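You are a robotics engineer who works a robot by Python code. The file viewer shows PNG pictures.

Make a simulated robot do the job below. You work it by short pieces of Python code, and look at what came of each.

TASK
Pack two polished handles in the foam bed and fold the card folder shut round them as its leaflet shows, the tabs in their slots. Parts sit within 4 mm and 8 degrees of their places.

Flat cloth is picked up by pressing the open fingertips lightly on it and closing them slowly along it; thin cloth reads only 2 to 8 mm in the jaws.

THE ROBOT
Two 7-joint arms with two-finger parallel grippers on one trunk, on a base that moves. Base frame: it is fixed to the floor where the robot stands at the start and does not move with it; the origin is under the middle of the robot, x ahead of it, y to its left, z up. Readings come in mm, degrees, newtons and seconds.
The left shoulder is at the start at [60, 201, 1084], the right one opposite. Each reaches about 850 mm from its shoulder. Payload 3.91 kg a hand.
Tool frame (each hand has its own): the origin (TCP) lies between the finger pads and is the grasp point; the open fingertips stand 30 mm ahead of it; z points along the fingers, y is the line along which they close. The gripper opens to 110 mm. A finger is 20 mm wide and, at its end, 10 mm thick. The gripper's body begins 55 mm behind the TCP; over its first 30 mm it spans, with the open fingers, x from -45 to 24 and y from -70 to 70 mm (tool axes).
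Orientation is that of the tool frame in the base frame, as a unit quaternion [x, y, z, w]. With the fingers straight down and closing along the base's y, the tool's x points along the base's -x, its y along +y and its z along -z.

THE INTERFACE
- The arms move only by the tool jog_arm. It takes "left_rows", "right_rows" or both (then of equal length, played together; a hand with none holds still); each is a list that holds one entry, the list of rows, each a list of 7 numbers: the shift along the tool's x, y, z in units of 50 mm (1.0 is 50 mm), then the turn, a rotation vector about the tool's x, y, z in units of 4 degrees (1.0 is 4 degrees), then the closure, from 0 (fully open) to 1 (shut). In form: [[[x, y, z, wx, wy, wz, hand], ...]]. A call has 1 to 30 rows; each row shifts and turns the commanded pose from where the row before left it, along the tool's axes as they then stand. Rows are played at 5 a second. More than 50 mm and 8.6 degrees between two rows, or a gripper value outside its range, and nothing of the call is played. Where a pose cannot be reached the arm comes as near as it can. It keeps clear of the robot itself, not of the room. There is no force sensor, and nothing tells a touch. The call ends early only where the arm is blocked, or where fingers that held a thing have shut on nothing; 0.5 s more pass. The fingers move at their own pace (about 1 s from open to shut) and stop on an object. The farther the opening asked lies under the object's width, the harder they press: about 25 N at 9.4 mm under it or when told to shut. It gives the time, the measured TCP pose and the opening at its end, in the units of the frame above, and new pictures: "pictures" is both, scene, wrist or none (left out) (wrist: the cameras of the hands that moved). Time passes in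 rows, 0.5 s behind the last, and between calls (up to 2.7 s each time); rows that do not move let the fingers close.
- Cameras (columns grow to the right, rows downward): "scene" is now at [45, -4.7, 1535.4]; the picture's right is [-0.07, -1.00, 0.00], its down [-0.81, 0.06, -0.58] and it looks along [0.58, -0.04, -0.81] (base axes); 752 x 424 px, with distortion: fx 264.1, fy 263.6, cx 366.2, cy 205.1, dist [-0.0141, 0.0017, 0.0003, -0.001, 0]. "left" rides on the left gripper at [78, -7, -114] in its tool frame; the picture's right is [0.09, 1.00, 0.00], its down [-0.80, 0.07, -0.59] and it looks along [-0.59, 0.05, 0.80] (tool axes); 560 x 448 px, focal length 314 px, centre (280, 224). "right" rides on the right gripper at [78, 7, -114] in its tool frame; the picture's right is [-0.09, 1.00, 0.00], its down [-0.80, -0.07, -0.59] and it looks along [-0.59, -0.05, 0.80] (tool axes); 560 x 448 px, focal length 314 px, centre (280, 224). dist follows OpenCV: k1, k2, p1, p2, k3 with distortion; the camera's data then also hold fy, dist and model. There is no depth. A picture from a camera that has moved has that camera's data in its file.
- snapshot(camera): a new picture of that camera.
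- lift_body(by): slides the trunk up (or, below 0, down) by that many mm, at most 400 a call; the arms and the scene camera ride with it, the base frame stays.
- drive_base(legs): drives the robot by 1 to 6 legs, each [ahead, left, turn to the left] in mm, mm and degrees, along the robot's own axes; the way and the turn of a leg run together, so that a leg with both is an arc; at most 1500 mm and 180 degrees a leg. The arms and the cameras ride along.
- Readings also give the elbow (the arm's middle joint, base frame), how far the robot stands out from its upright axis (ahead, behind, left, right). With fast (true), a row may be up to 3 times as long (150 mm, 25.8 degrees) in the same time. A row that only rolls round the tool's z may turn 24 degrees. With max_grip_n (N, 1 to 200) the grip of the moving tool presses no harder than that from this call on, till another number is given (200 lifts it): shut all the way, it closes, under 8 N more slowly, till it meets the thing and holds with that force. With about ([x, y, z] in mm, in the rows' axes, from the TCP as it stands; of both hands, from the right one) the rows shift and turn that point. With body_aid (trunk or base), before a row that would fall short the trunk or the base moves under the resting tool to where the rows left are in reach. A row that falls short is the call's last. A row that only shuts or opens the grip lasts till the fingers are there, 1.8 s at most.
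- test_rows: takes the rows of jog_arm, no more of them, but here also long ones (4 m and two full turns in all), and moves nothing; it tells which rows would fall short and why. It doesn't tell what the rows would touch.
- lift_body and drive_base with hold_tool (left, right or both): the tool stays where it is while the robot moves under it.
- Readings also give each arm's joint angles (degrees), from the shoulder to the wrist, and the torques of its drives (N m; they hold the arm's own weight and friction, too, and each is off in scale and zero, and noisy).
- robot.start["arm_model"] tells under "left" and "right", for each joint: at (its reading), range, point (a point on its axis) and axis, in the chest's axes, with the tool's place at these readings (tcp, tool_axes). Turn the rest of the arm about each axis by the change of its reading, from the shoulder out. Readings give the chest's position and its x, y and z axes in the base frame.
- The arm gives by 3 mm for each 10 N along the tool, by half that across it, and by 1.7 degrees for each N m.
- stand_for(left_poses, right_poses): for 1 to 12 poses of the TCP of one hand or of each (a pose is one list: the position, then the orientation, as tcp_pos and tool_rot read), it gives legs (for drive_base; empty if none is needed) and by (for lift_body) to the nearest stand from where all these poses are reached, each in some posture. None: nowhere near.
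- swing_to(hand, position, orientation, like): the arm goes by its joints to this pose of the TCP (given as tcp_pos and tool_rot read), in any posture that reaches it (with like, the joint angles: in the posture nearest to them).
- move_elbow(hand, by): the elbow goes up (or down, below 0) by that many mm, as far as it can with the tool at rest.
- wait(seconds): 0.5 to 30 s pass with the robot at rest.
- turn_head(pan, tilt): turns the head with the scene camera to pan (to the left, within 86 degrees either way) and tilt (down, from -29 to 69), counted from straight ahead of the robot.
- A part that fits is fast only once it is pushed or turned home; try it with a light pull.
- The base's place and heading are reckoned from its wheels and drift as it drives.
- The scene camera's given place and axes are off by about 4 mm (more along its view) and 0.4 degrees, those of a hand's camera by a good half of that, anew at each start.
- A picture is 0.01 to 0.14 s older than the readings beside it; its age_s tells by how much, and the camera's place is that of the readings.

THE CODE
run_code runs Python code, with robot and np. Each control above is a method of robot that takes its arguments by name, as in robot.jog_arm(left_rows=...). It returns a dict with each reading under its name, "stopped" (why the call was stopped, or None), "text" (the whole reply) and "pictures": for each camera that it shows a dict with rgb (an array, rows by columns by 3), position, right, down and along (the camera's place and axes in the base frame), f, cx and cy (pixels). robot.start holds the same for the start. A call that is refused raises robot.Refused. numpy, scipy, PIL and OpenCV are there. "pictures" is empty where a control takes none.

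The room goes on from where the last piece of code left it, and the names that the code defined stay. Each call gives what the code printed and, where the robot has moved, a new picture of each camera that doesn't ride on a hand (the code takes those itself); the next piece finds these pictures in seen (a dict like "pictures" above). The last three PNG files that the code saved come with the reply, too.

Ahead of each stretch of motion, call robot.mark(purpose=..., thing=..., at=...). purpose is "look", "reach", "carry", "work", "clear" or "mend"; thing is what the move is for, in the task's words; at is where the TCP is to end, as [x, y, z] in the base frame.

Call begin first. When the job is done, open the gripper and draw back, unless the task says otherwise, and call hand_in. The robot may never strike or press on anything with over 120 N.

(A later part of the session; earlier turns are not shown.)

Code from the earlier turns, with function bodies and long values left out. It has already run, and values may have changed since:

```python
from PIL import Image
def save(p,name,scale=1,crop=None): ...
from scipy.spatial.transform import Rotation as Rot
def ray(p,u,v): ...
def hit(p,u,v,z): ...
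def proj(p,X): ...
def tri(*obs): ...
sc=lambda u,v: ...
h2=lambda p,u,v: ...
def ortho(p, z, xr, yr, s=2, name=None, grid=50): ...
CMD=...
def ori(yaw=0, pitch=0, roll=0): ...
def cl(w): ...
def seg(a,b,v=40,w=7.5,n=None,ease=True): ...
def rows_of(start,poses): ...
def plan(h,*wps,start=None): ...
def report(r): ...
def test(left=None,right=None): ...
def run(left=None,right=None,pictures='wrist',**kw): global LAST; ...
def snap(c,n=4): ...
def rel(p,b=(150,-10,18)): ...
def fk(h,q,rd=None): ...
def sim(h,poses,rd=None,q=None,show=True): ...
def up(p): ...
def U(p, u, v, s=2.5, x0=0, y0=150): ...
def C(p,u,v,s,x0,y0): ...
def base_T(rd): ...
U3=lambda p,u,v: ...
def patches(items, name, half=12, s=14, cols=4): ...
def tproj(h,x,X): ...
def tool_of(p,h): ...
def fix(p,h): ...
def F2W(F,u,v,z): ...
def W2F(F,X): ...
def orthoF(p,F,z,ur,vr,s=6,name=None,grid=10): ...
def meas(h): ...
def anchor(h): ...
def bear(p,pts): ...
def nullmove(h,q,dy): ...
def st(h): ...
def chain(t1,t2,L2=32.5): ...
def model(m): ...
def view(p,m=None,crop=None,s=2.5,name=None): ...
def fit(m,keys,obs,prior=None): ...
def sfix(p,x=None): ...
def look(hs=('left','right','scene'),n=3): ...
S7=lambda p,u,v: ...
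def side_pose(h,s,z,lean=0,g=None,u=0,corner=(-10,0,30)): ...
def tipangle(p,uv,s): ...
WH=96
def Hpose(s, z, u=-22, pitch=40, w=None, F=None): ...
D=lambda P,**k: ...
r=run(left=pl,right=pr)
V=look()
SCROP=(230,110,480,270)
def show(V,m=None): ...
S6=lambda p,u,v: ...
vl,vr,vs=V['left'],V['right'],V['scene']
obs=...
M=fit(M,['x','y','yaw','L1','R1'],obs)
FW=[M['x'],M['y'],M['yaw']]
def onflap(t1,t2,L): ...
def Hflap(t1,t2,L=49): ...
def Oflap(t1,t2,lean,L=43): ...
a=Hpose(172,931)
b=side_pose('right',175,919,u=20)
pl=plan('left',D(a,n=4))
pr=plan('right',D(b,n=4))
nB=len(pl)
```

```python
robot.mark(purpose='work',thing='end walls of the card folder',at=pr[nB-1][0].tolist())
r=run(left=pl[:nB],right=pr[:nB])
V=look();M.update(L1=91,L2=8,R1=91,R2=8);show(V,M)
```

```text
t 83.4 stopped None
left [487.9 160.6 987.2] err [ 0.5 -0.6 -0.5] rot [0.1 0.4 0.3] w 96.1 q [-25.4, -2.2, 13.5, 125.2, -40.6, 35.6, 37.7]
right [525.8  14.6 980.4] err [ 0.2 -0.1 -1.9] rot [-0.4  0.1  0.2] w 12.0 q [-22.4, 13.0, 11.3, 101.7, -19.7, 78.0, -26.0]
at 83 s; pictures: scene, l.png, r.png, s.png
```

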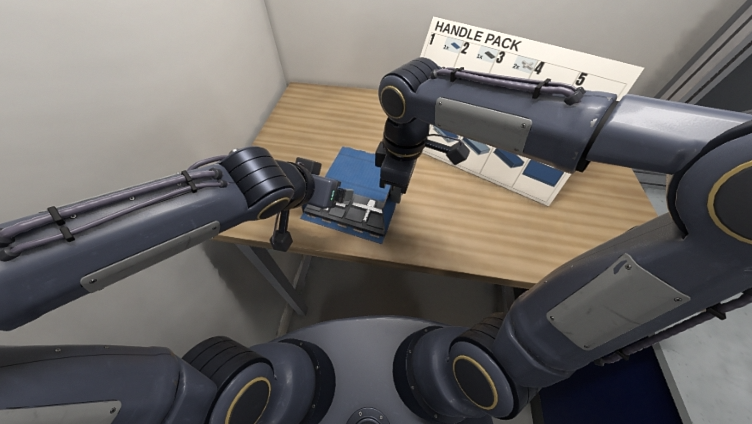

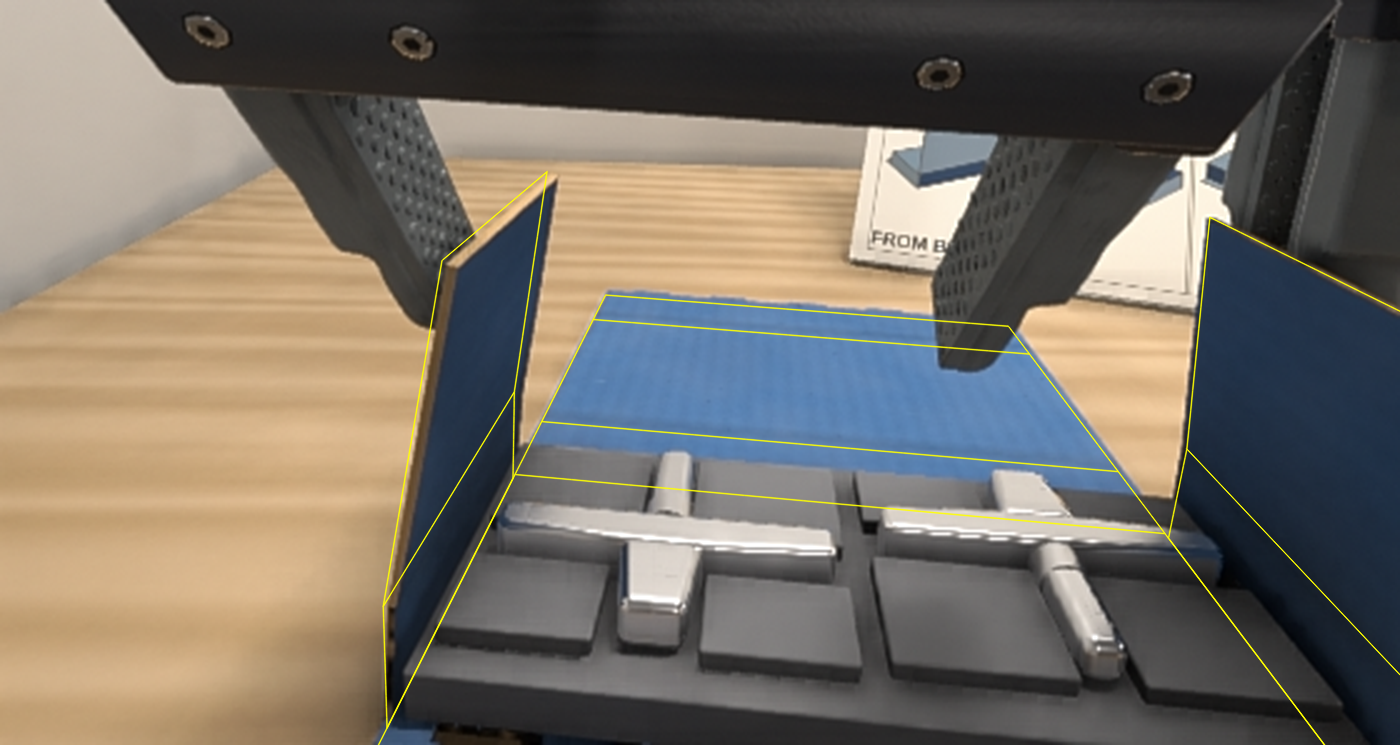

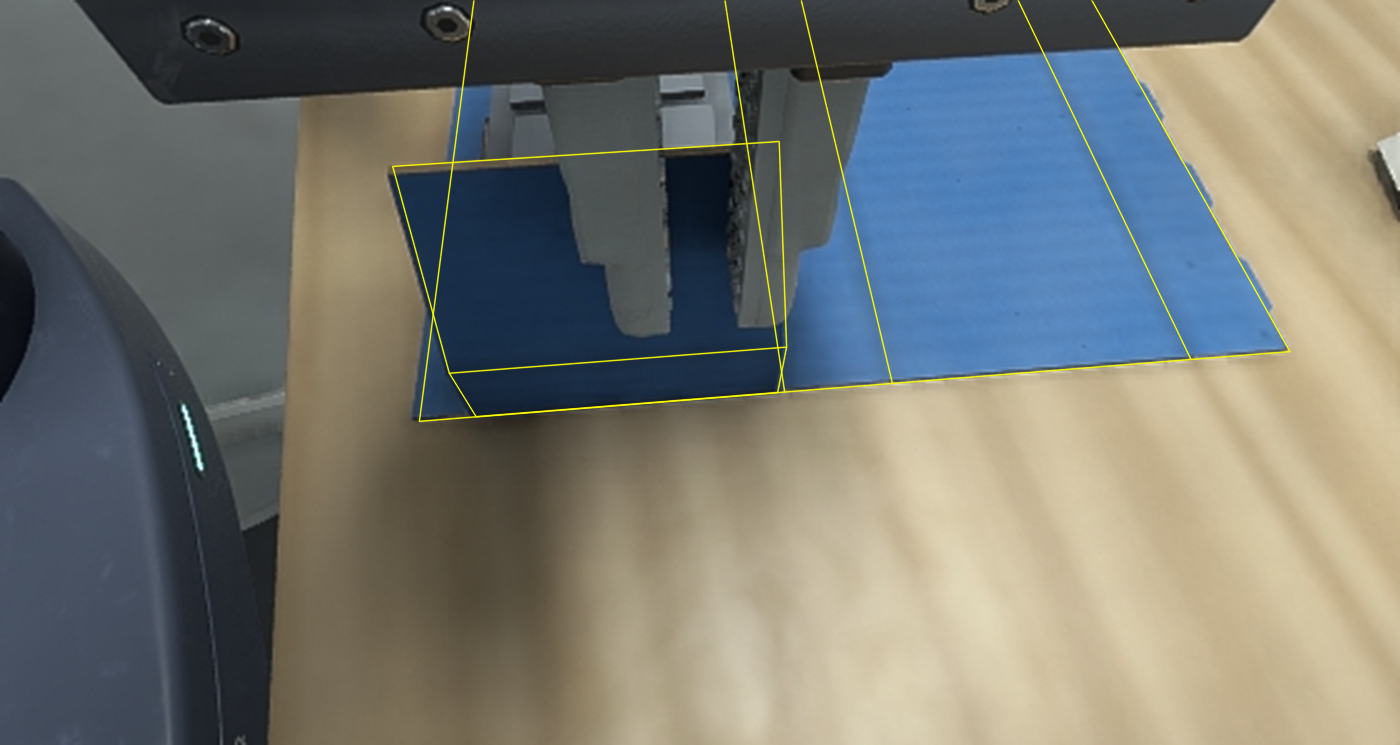

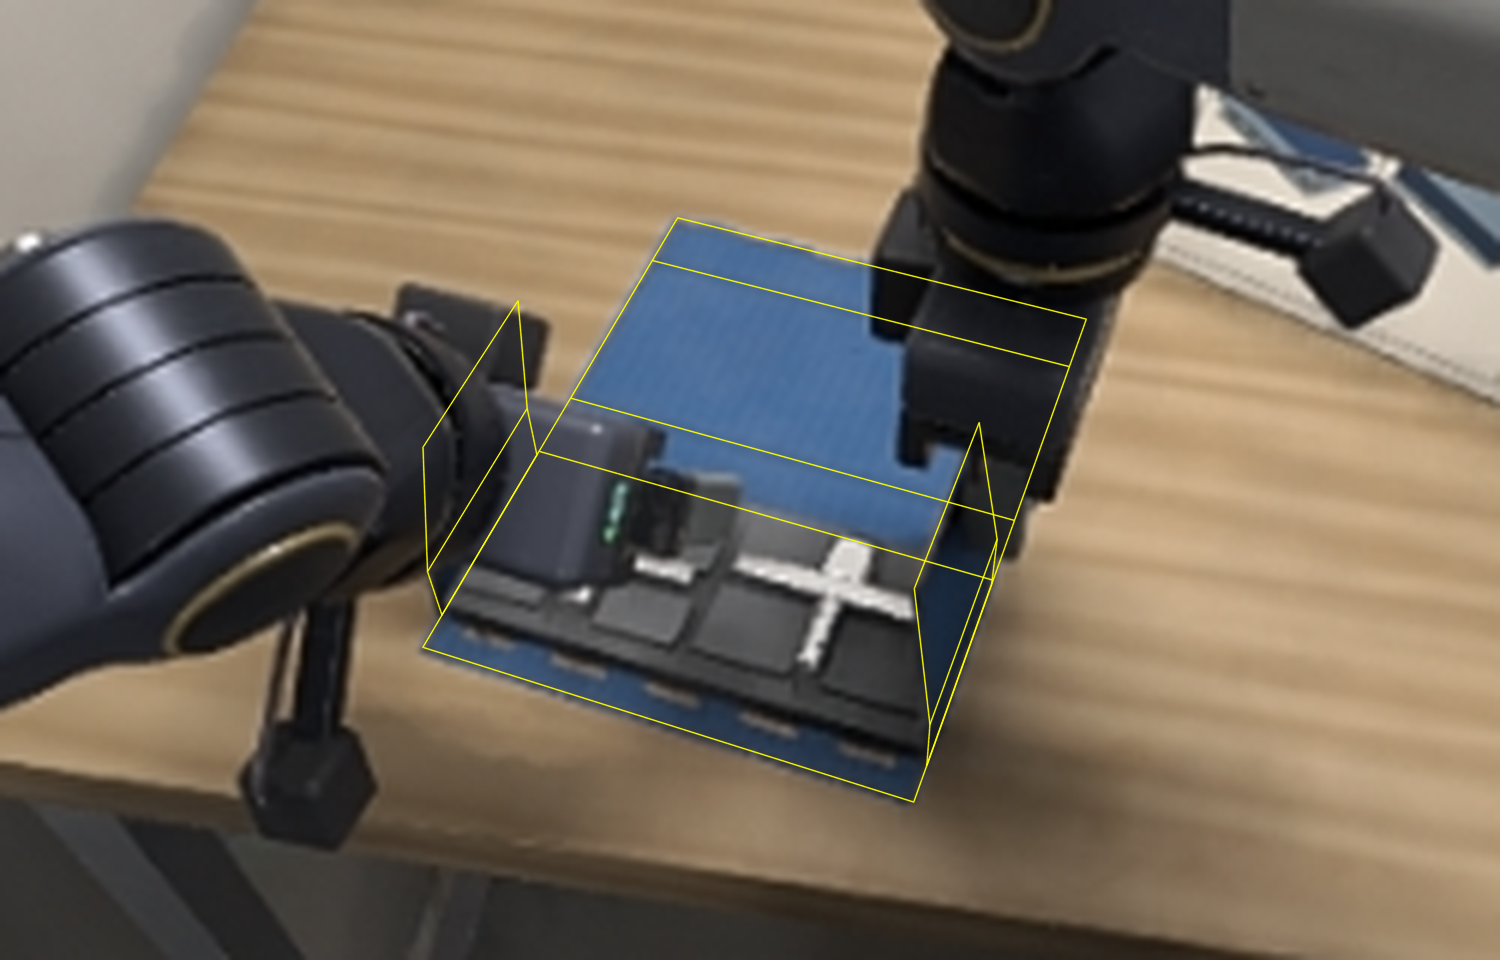

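```python
V7=V
robot.mark(purpose='work',thing='right end flap of the card folder',at=pr[-1][0].tolist())
r=run(right=pr[nB:]);st('right')
V=look();M.update(R1=91,R2=89.5);show(V,M)
```

```text
t 85.7 stopped None
left [487.6 160.8 987.2] err [ 0.2 -0.4 -0.5] rot [0.1 0.4 0.3] w 96.1 q [-25.3, -2.2, 13.4, 125.2, -40.4, 35.5, 37.5]
right [529.   34.2 941.3] err [1.5 1.3 0.5] rot [ 0.2 -0.1 -0.3] w 12.1 q [-7.8, 3.4, 9.1, 121.8, 11.6, 38.4, -59.5]
right cmd [527.5  32.9 940.8] read [529.   34.2 941.3] cam [528.3  33.6 941.3] fk [527.4  33.5 940.6] tq [-1.9, -4.37, 1.37, -4.52, 0.27, -0.09, 0.01] w 12.1
at 86 s; pictures: scene, l.png, r.png, s.png
```

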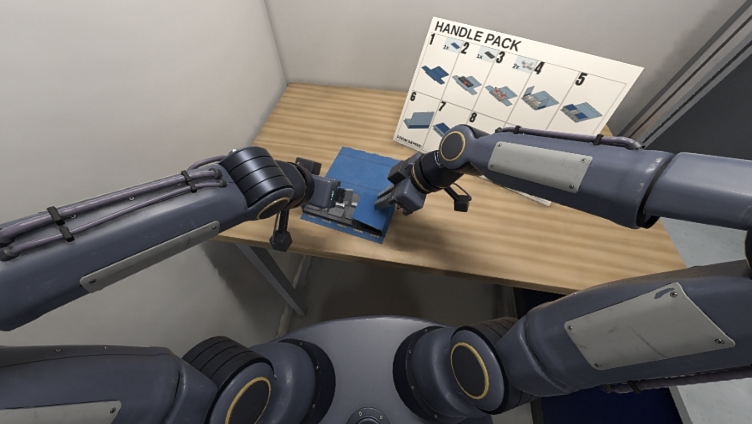

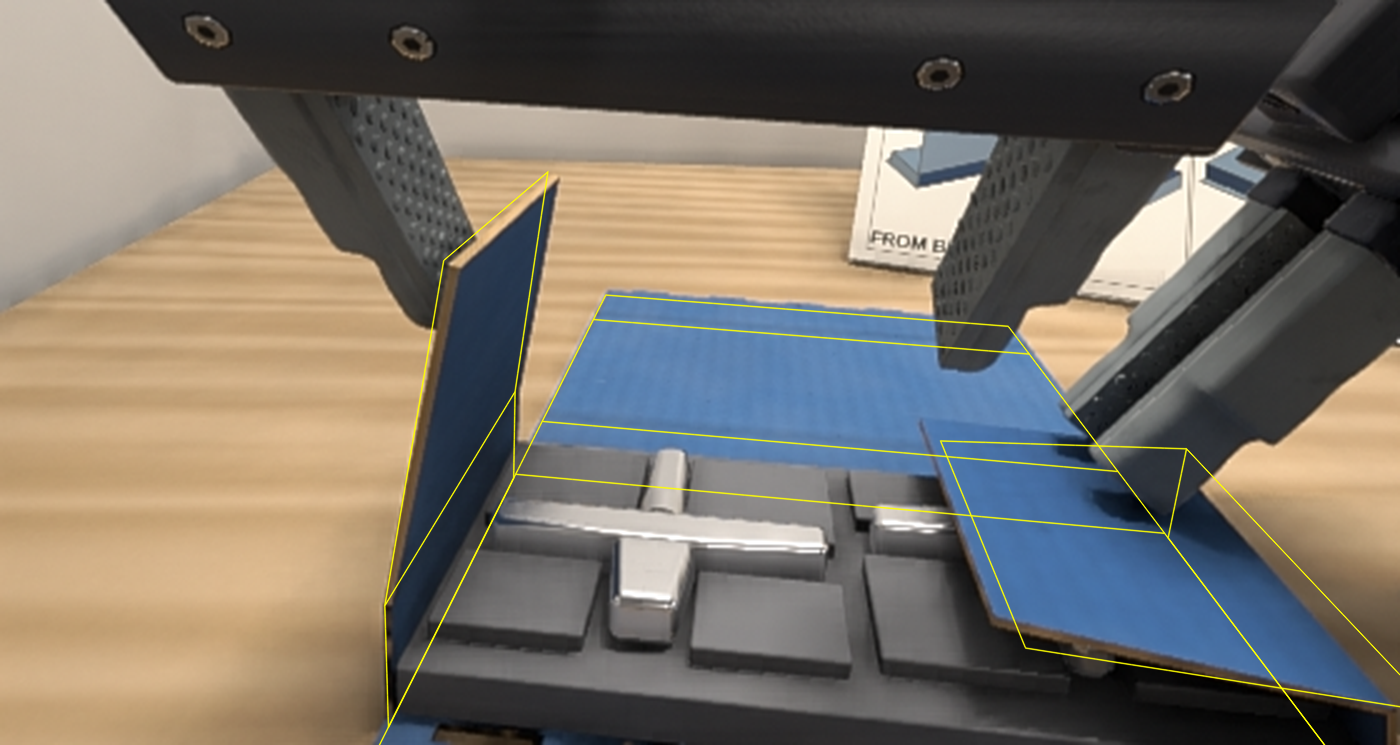

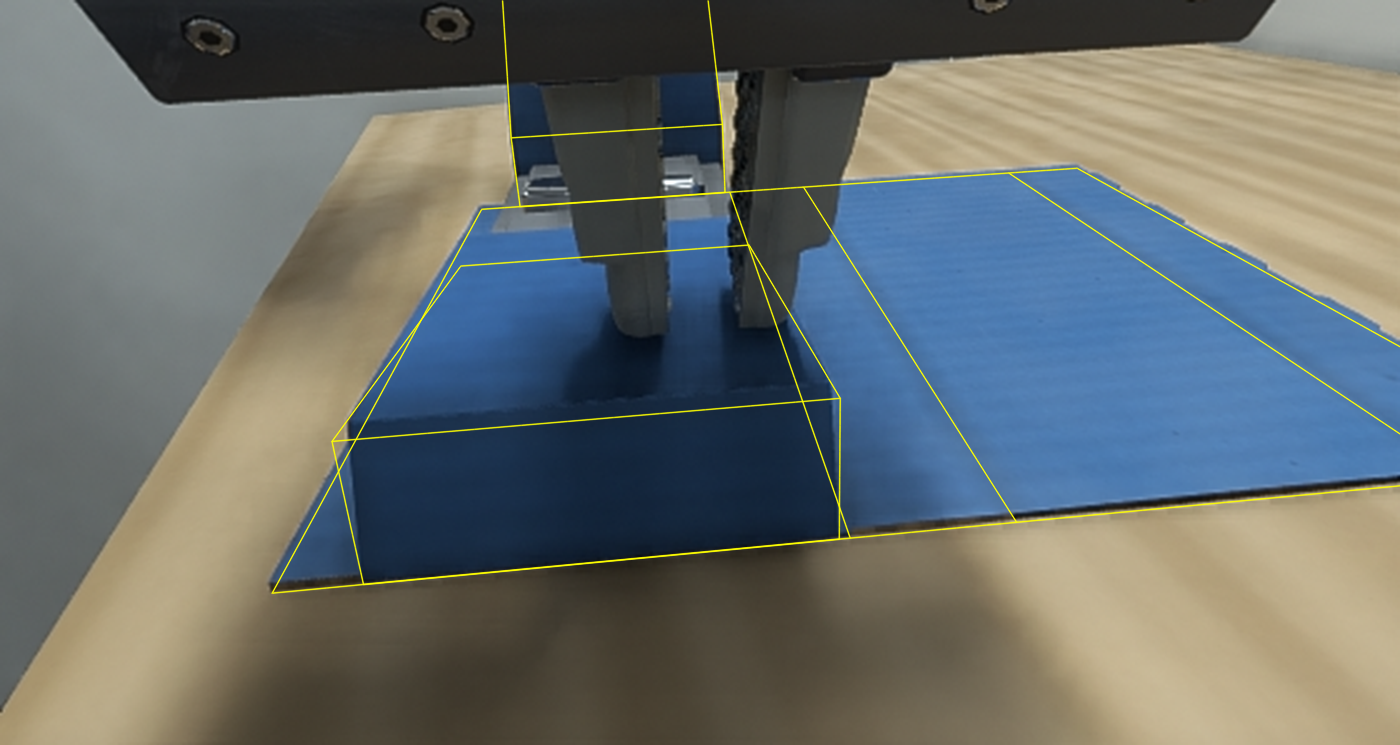

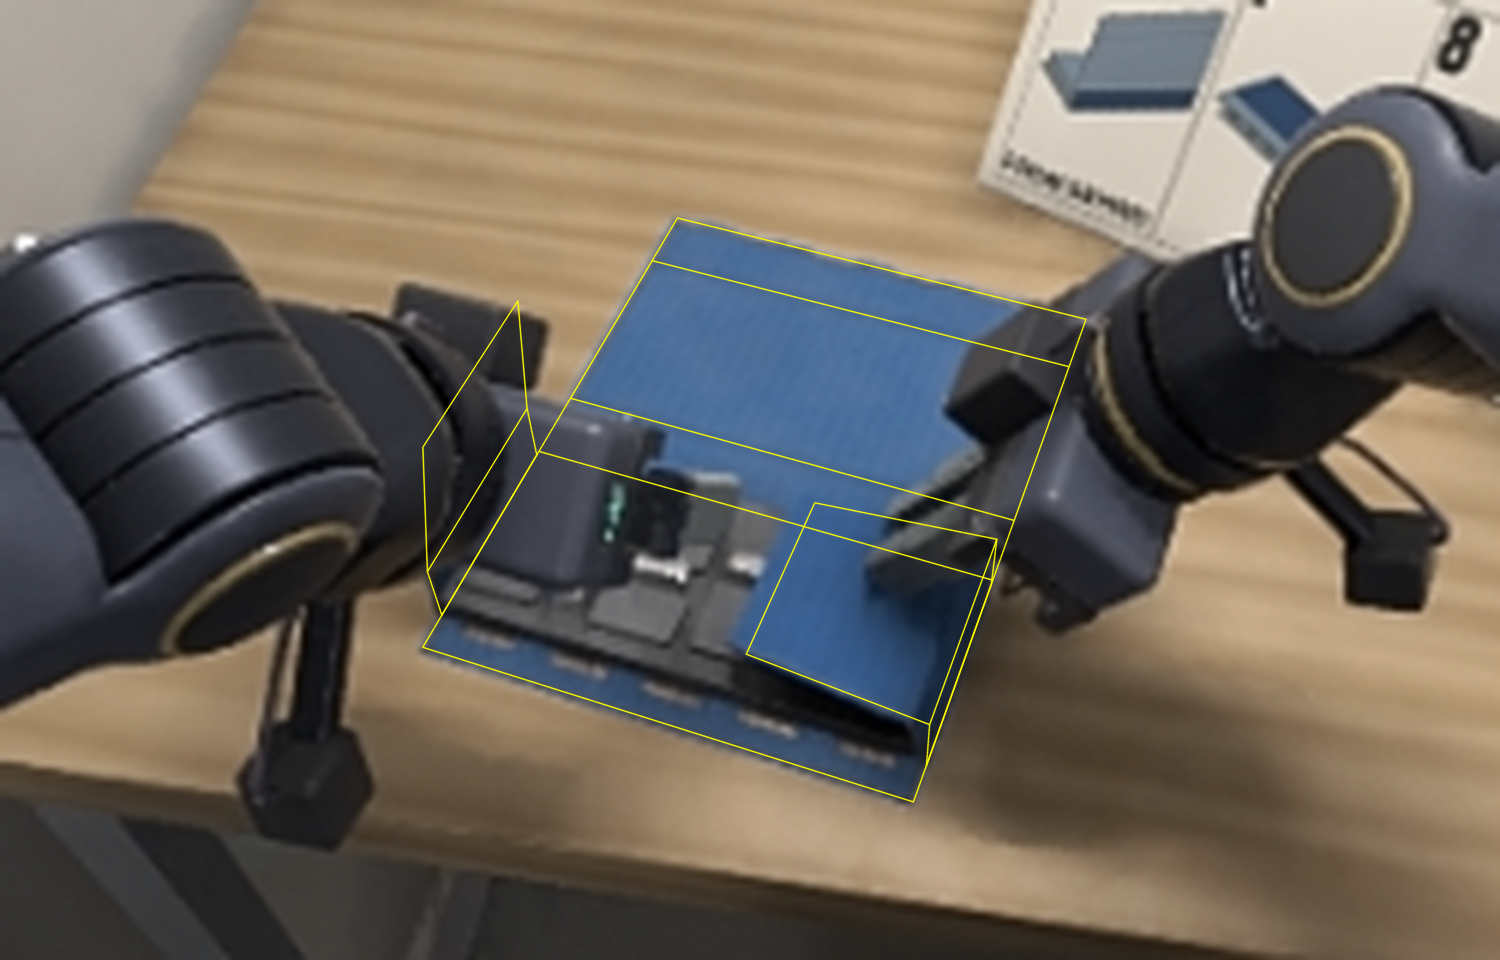

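```python
vl,vr,vs=V['left'],V['right'],V['scene']
obs=[('Rtb',U(vl,920,421)),('Rtf',U(vl,991,620)),('Rh2f',U(vl,1393,710)),('Rh2f',U(vr,347,425)),('Rh2b',U(vr,831,385)),('Re',U(vr,268,586)),('L3',U(vr,1076,164)),('L3',U(vl,606,292))]
M=fit(M,['x','y','yaw','z','R1','R2'],obs);FW=[M['x'],M['y'],M['yaw']]
print('foam near-left top corner before/after',W2F(FW,hit(*U(V7['left'],404,672),892.5)),W2F(FW,hit(*U(vl,397,665),892.5)))
a=orthoF(V7['left'],FW,896.5,(-60,55),(-105,105),6);b=orthoF(vl,FW,896.5,(-60,55),(-105,105),6)
Image.fromarray(np.vstack([a,b])).save('a.png')
```

```text
{'x': 516.7, 'y': 117.2, 'yaw': -6.4, 'z': 880.3, 'R1': 102.9, 'R2': 72.5} res [ 0.2 -0.1 -1.1 -0.2 -0.4 -0.9  0.4  1.9  0.5  1.5 -2.  -1.3 -0.9 -1.6
  0.1 -0.9]
foam near-left top corner before/after [-40.6  92.4 892.5] [-39.4  94.7 892.5]
at 86 s; pictures: a.png
```

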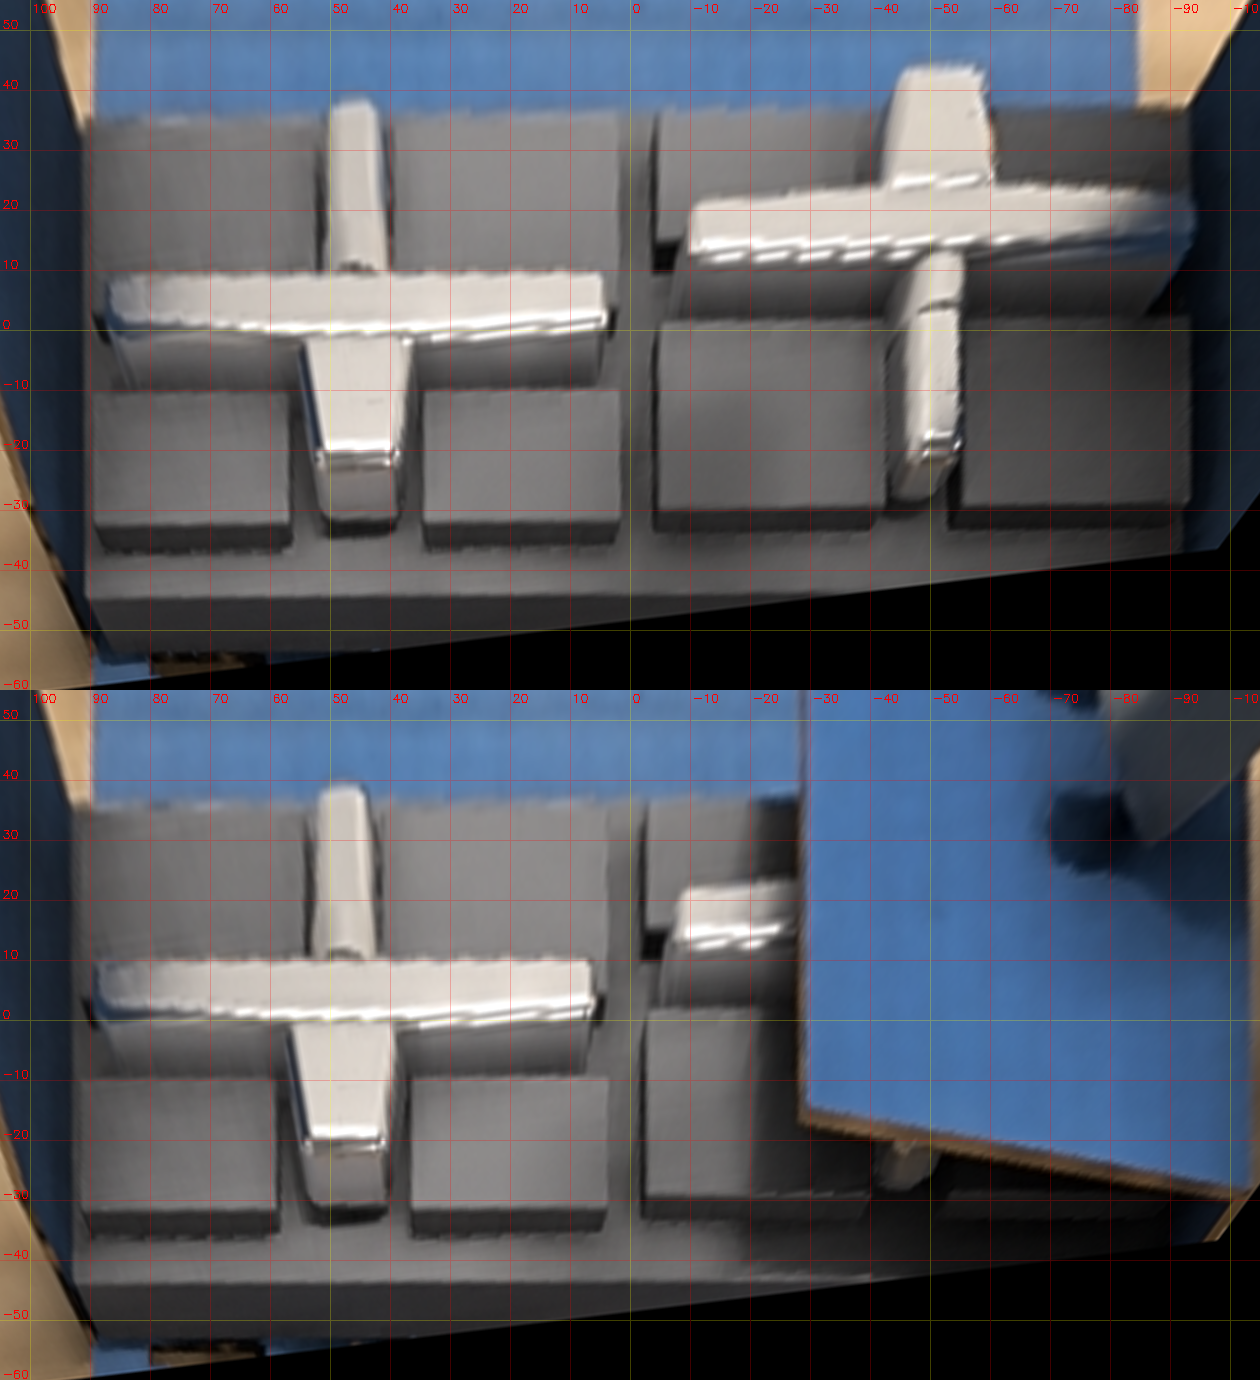

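```python
robot.mark(purpose='work',thing='left end flap of the card folder',at=Hflap(90,90)[0].tolist())
d=F2W([0,0,FW[2]],0,-9,-1.3)
pr=plan('right',dict(p=CMD['right'][0]+d,n=4))
pl=[Hflap(a,b) for a,b in [(92,12),(93,19),(93,28),(92,38),(91,49),(90,60),(89,70),(88,79),(88,84)]]
o=sim('left',pl);t=test(left=pl,right=pr+[pr[-1]]*(len(pl)-len(pr)))
r=run(left=pl,right=pr);st('left');st('right')
V=look();M.update(R1=86,R2=94,L1=88,L2=84);show(V,M)
```

```text
left q end [-29.    4.7  16.2 130.  -57.   31.9  60.2] elbow [ 136.9  305.  1254.2] wrist [ 352.5  136.8 1103.9] min wall gap elbow 40
every row is in reach
t 88.3 stopped None
left [482.9 122.6 947.4] err [-0.5  0.5  0.5] rot [0.1 0.2 0.3] w 96.0 q [-29.2, 5.1, 16.5, 129.9, -57.3, 32.7, 61.1]
right [526.8  26.2 940. ] err [0.3 2.3 0.5] rot [ 0.1 -0.1 -0.2] w 12.4 q [-6.8, 2.2, 8.5, 122.7, 12.5, 39.0, -61.6]
left cmd [483.4 122.1 946.9] read [482.9 122.6 947.4] cam [483.4 122.2 946.8] fk [481.9 121.2 947.3] tq [-2.06, -2.83, 1.46, -6.07, -0.4, -0.24, 0.04] w 96.0
right cmd [526.5  23.9 939.5] read [526.8  26.2 940. ] cam [526.3  24.  939.7] fk [525.4  24.2 940.7] tq [-1.6, -4.16, 0.94, -4.41, -0.08, -0.21, 0.01] w 12.4
at 88 s; pictures: scene, l.png, r.png, s.png
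```

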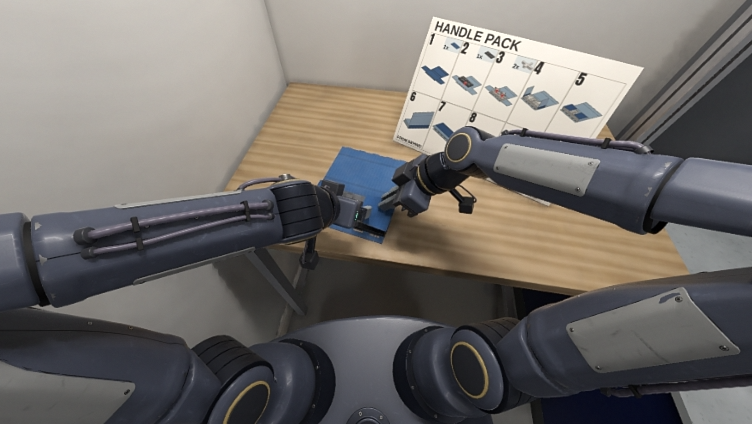

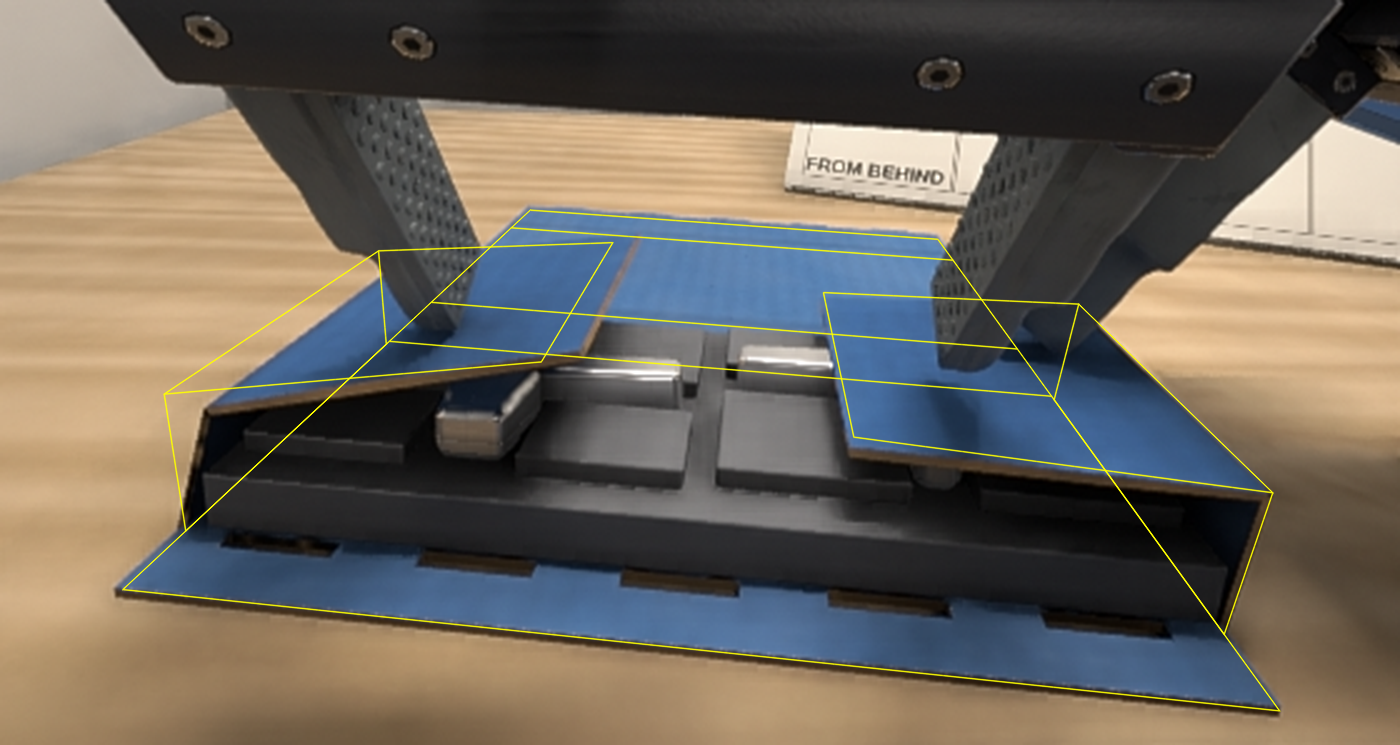

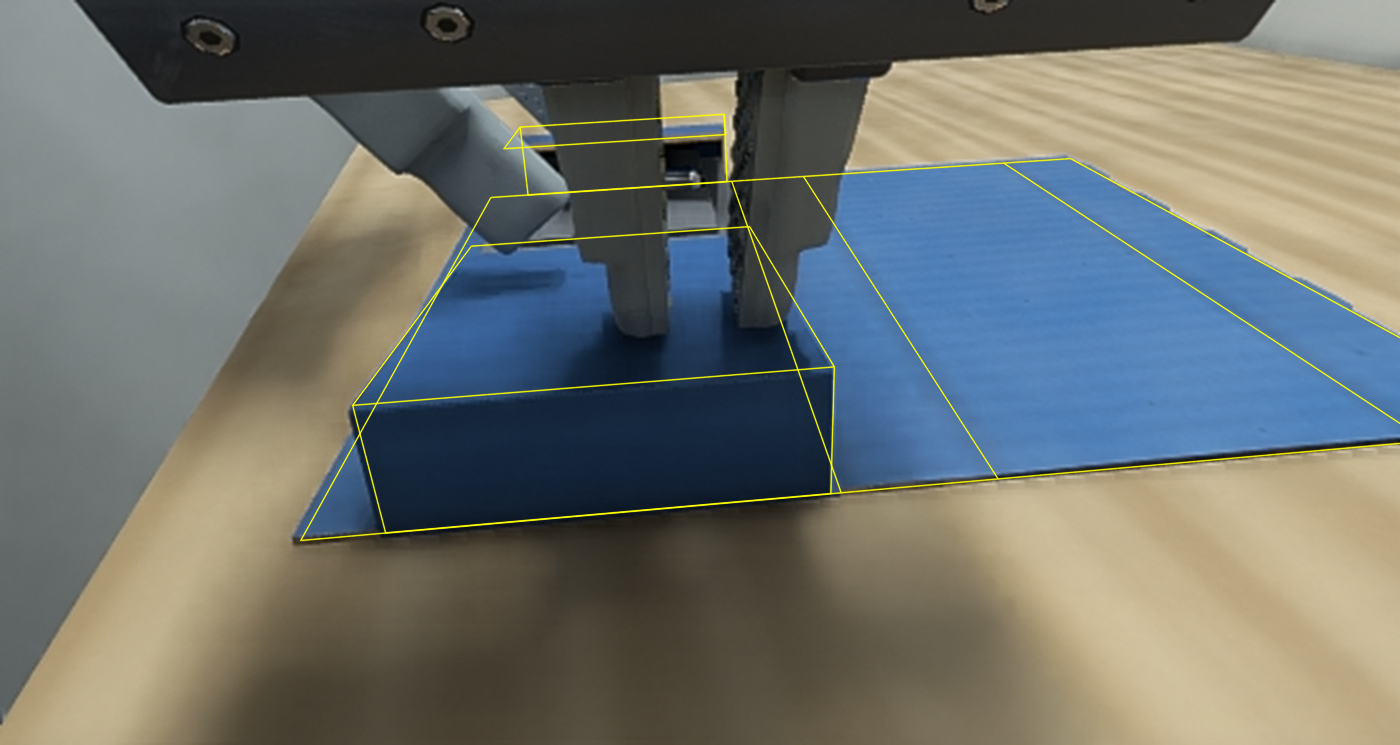

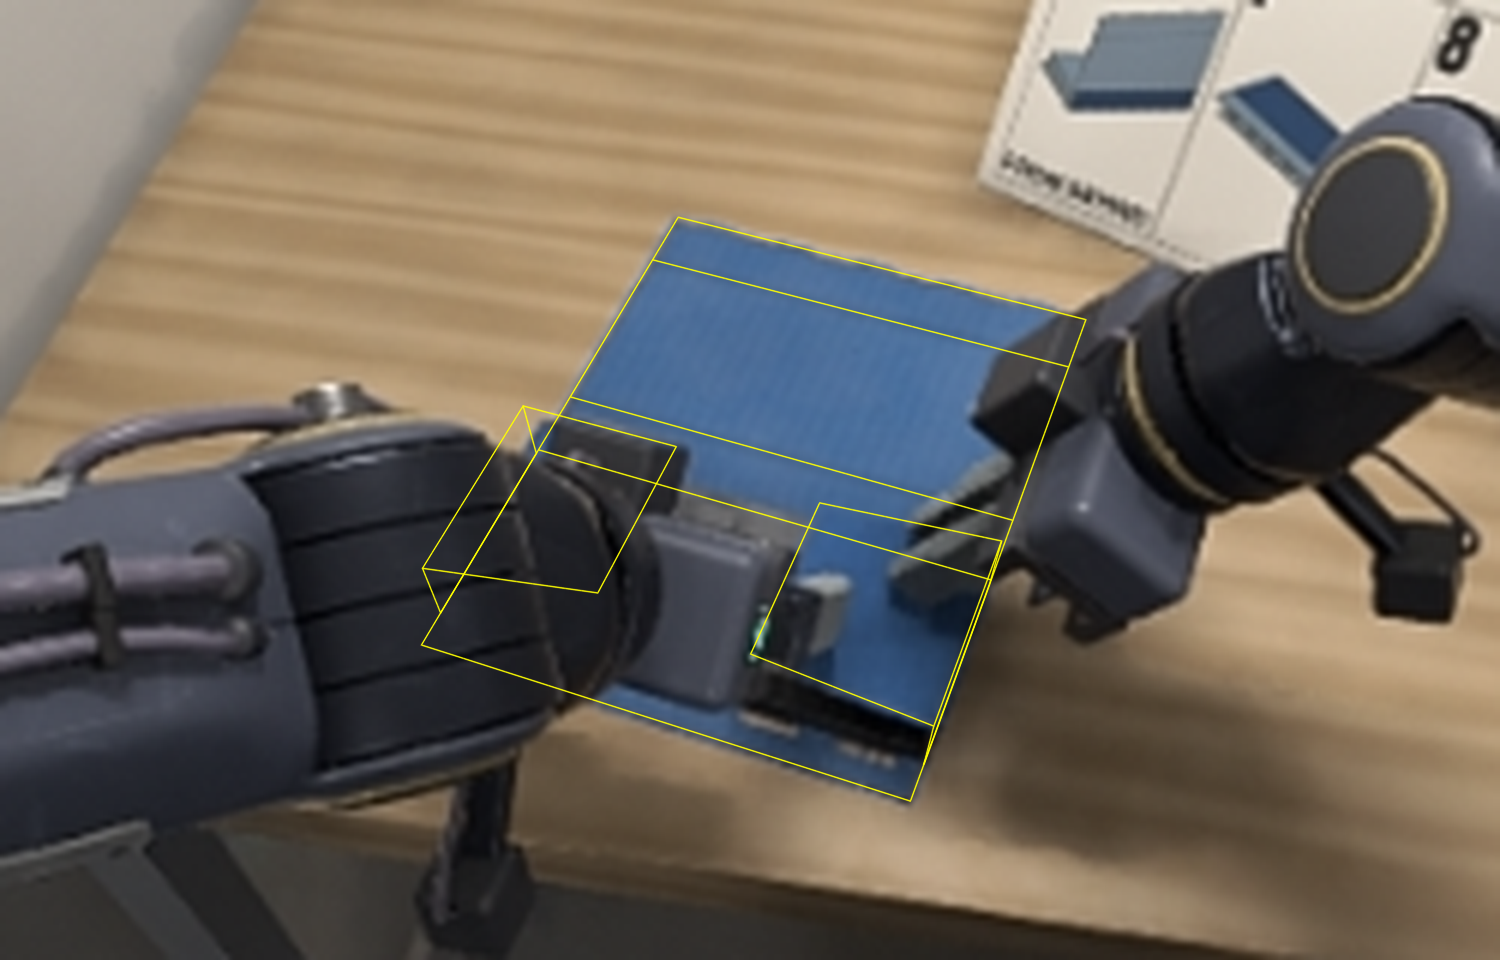

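```python
vl,vr,vs=V['left'],V['right'],V['scene']
obs=[('Le',U(vl,114,592)),('Re',U(vl,1280,711)),('L3',U(vl,527,208)),('Ltb',U(vl,638,238)),('Ltf',U(vl,583,355)),('Lh2f',U(vl,207,413)),('Rtf',U(vl,848,453)),('Rh2f',U(vl,1267,495))]
M=fit(M,['x','y','yaw','z','R1','R2','L1','L2'],obs);FW=[M['x'],M['y'],M['yaw']]
def onU(p,uv,u):
    o,d=ray(p,*uv[1:]);a=W2F(FW,o);b=W2F(FW,o+d);return a+(b-a)*(u-a[0])/(b[0]-a[0])
print('foam top front corners',onU(vl,U(vl,204,476),-40.5),onU(vl,U(vl,1226,566),-40.5),'bottom',onU(vl,U(vl,208,524),-40.5),onU(vl,U(vl,1203,622),-40.5))
view(vl,None,crop=(30,260,530,440),s=3.2,name='l.png');
```

```text
{'x': 516.0, 'y': 117.9, 'yaw': -6.1, 'z': 880.1, 'R1': 86.9, 'R2': 95.4, 'L1': 106.5, 'L2': 62.3} res [-0.3 -1.4  0.8 -0.8  0.5 -1.  -1.1  0.5 -0.5 -0.1  0.4  2.   0.3  0.
 -0.3  0.5]
foam top front corners [-40.5  91.1 892.7] [-40.5 -95.2 893.4] bottom [-40.5  91.3 882.2] [-40.5 -93.6 881.5]
at 88 s; pictures: l.png
```

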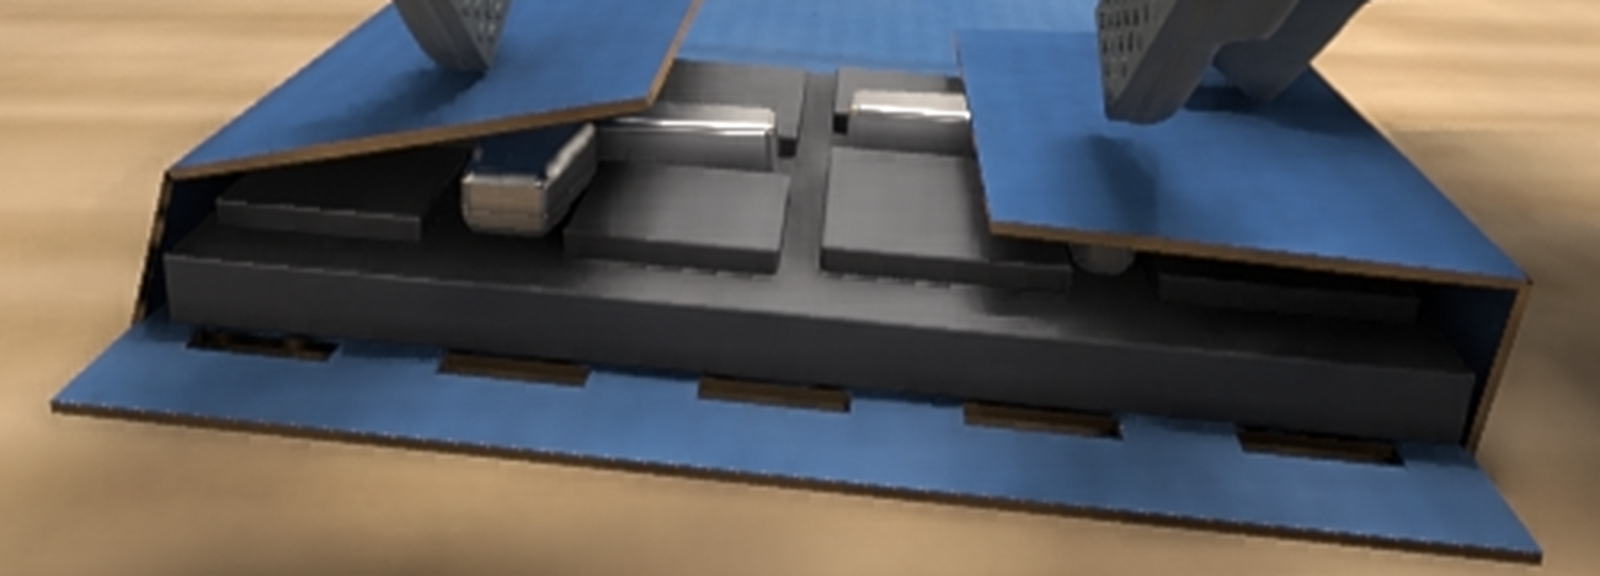

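```python
WH=106
d=F2W([0,0,FW[2]],0,4,0)
p=CMD['left'][0].copy();print(W2F(FW,p+CMD['left'][1].apply([[10,48,30],[10,-48,30]])))
robot.mark(purpose='work',thing='both end flaps of the card folder',at=(p+d+[0,0,-12]).tolist())
pl=plan('left',dict(p=p+d+[0,0,-3],g=cl(WH),n=4),dict(p=p+d+[0,0,-12],n=3))
pr=plan('right',dict(p=CMD['right'][0]+F2W([0,0,FW[2]],0,1.3,0),n=3))
r=run(left=pl,right=pr);st('left');st('right')
V=look();M.update(R1=89,R2=94,L1=89,L2=94);show({k:V[k] for k in ['left','right']},M)
```

```text
[[-20.9  48.6 917.5]
 [-21.4 -47.4 917.5]]
t 89.9 stopped None
left [484.8 126.5 937.4] err [0.9 0.5 2.5] rot [ 0.1 -0.1 -0.2] w 105.5 q [-28.4, 5.5, 15.4, 131.4, -60.5, 30.0, 62.8]
right [526.2  25.7 940.2] err [-0.5  0.5  0.7] rot [-0.1 -0.1 -0.3] w 12.3 q [-7.0, 2.3, 8.6, 122.7, 12.2, 39.0, -61.1]
left cmd [483.9 126.  934.9] read [484.8 126.5 937.4] cam [484.5 126.  937.6] fk [482.8 126.  938.2] tq [-2.03, 0.45, 1.02, -0.97, 0.48, 0.08, -0.01] w 105.5
right cmd [526.7  25.2 939.5] read [526.2  25.7 940.2] cam [526.3  24.8 939.6] fk [524.4  25.2 940.7] tq [-2.4, -4.12, 1.78, -4.43, 0.44, -0.09, -0.01] w 12.3
at 90 s; pictures: scene, l.png, r.png
```

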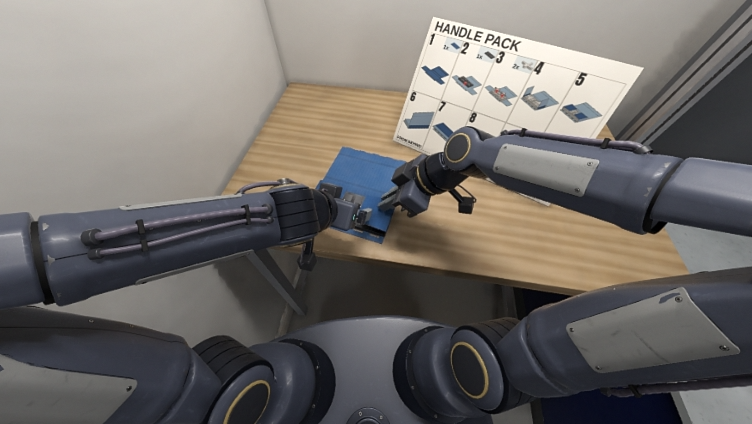

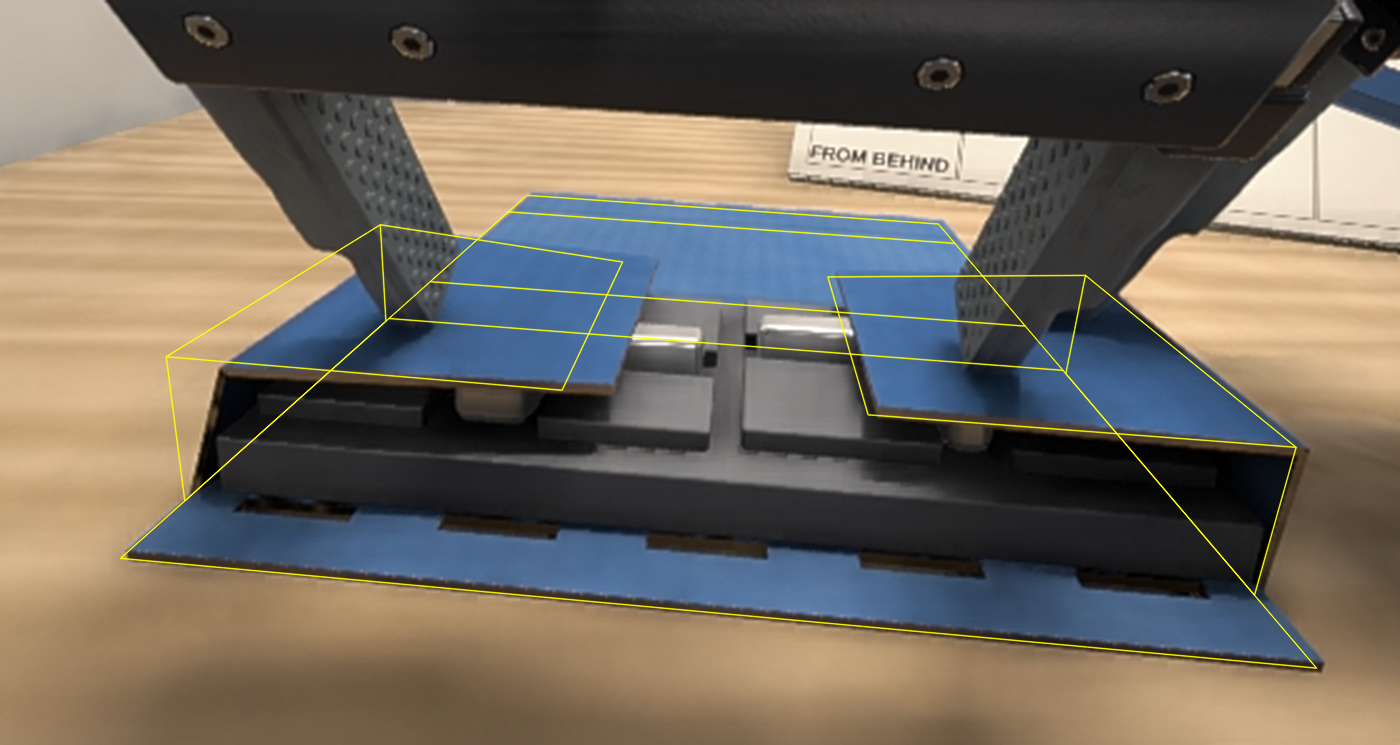

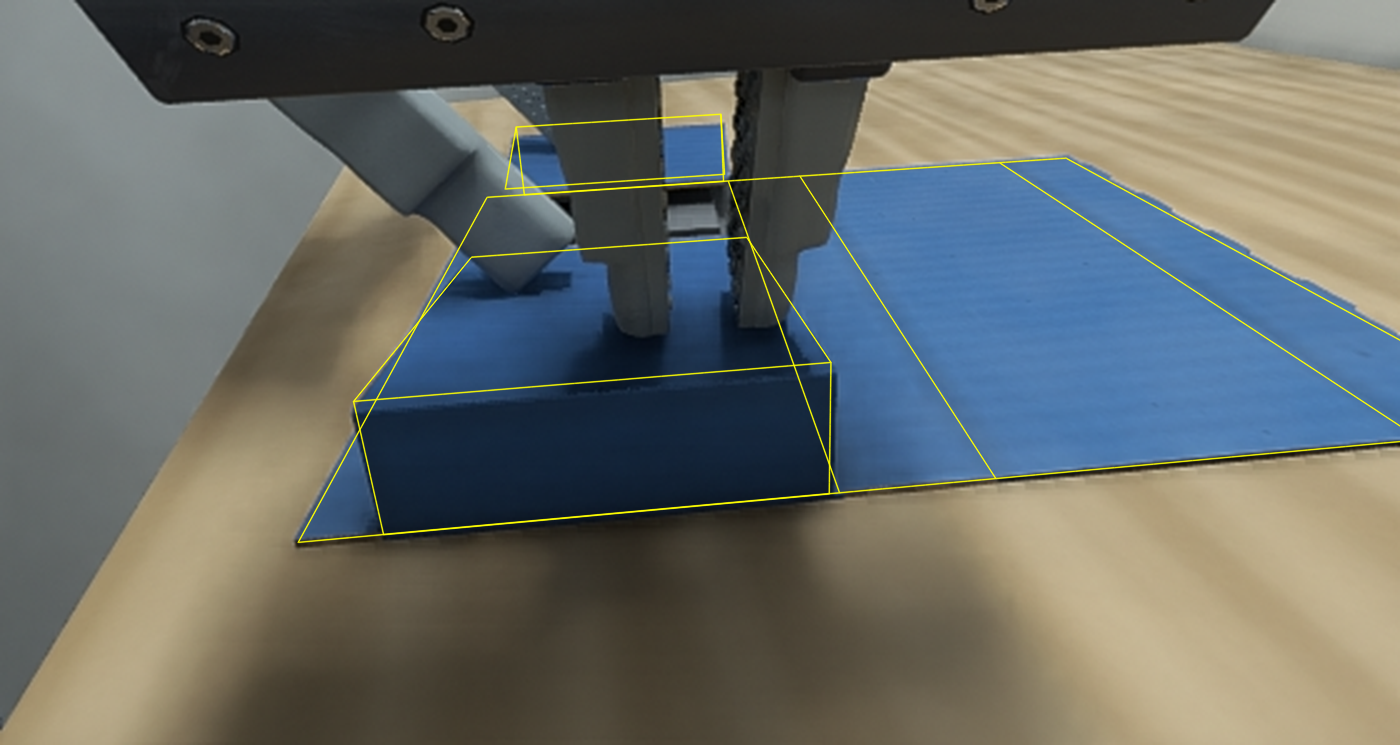

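```python
p,R,g=CMD['left'];c0=p+R.apply([10,56,30]);ax=F2W([0,0,FW[2]],1,0,0)
def Hroll(a,dv,dz=0):
    R2=Rot.from_rotvec(-np.radians(a)*ax)*R
    return [c0+F2W([0,0,FW[2]],0,dv,dz)-R2.apply([10,56,30]),R2,g]
q=Hroll(3,0);print(W2F(FW,q[0]+q[1].apply([[10,56,30],[10,-56,30]])))
robot.mark(purpose='work',thing='left end wall of the card folder',at=Hroll(0,10)[0].tolist())
pl=plan('left',D(Hroll(3,0,.3),n=2),D(Hroll(3,11,.8),n=5))
r=run(left=pl);st('left');st('right')
V=look();show({k:V[k] for k in ['left']},M)
```

```text
[[-20.9  60.6 905.5]
 [-21.5 -51.2 911.4]]
t 91.5 stopped None
left [485.5 138.9 940.3] err [0.3 0.3 1.7] rot [ 0.6 -0.1 -0.1] w 105.1 q [-25.4, 3.4, 14.3, 131.4, -54.6, 26.7, 55.4]
right [526.1  25.4 940.2] err [-0.6  0.2  0.7] rot [ 0.1 -0.2 -0.4] w 12.4 q [-7.0, 2.3, 8.6, 122.7, 12.3, 39.0, -61.1]
left cmd [485.2 138.6 938.6] read [485.5 138.9 940.3] cam [485.1 138.3 940.5] fk [484.3 137.5 941.5] tq [-0.6, -0.92, 0.44, -3.34, 0.42, 0.13, 0.2] w 105.1
right cmd [526.7  25.2 939.5] read [526.1  25.4 940.2] cam [526.2  24.6 939.6] fk [524.2  25.  940.6] tq [-2.33, -4.79, 1.78, -4.72, 0.34, -0.02, 0.01] w 12.4
at 92 s; pictures: scene, l.png
```

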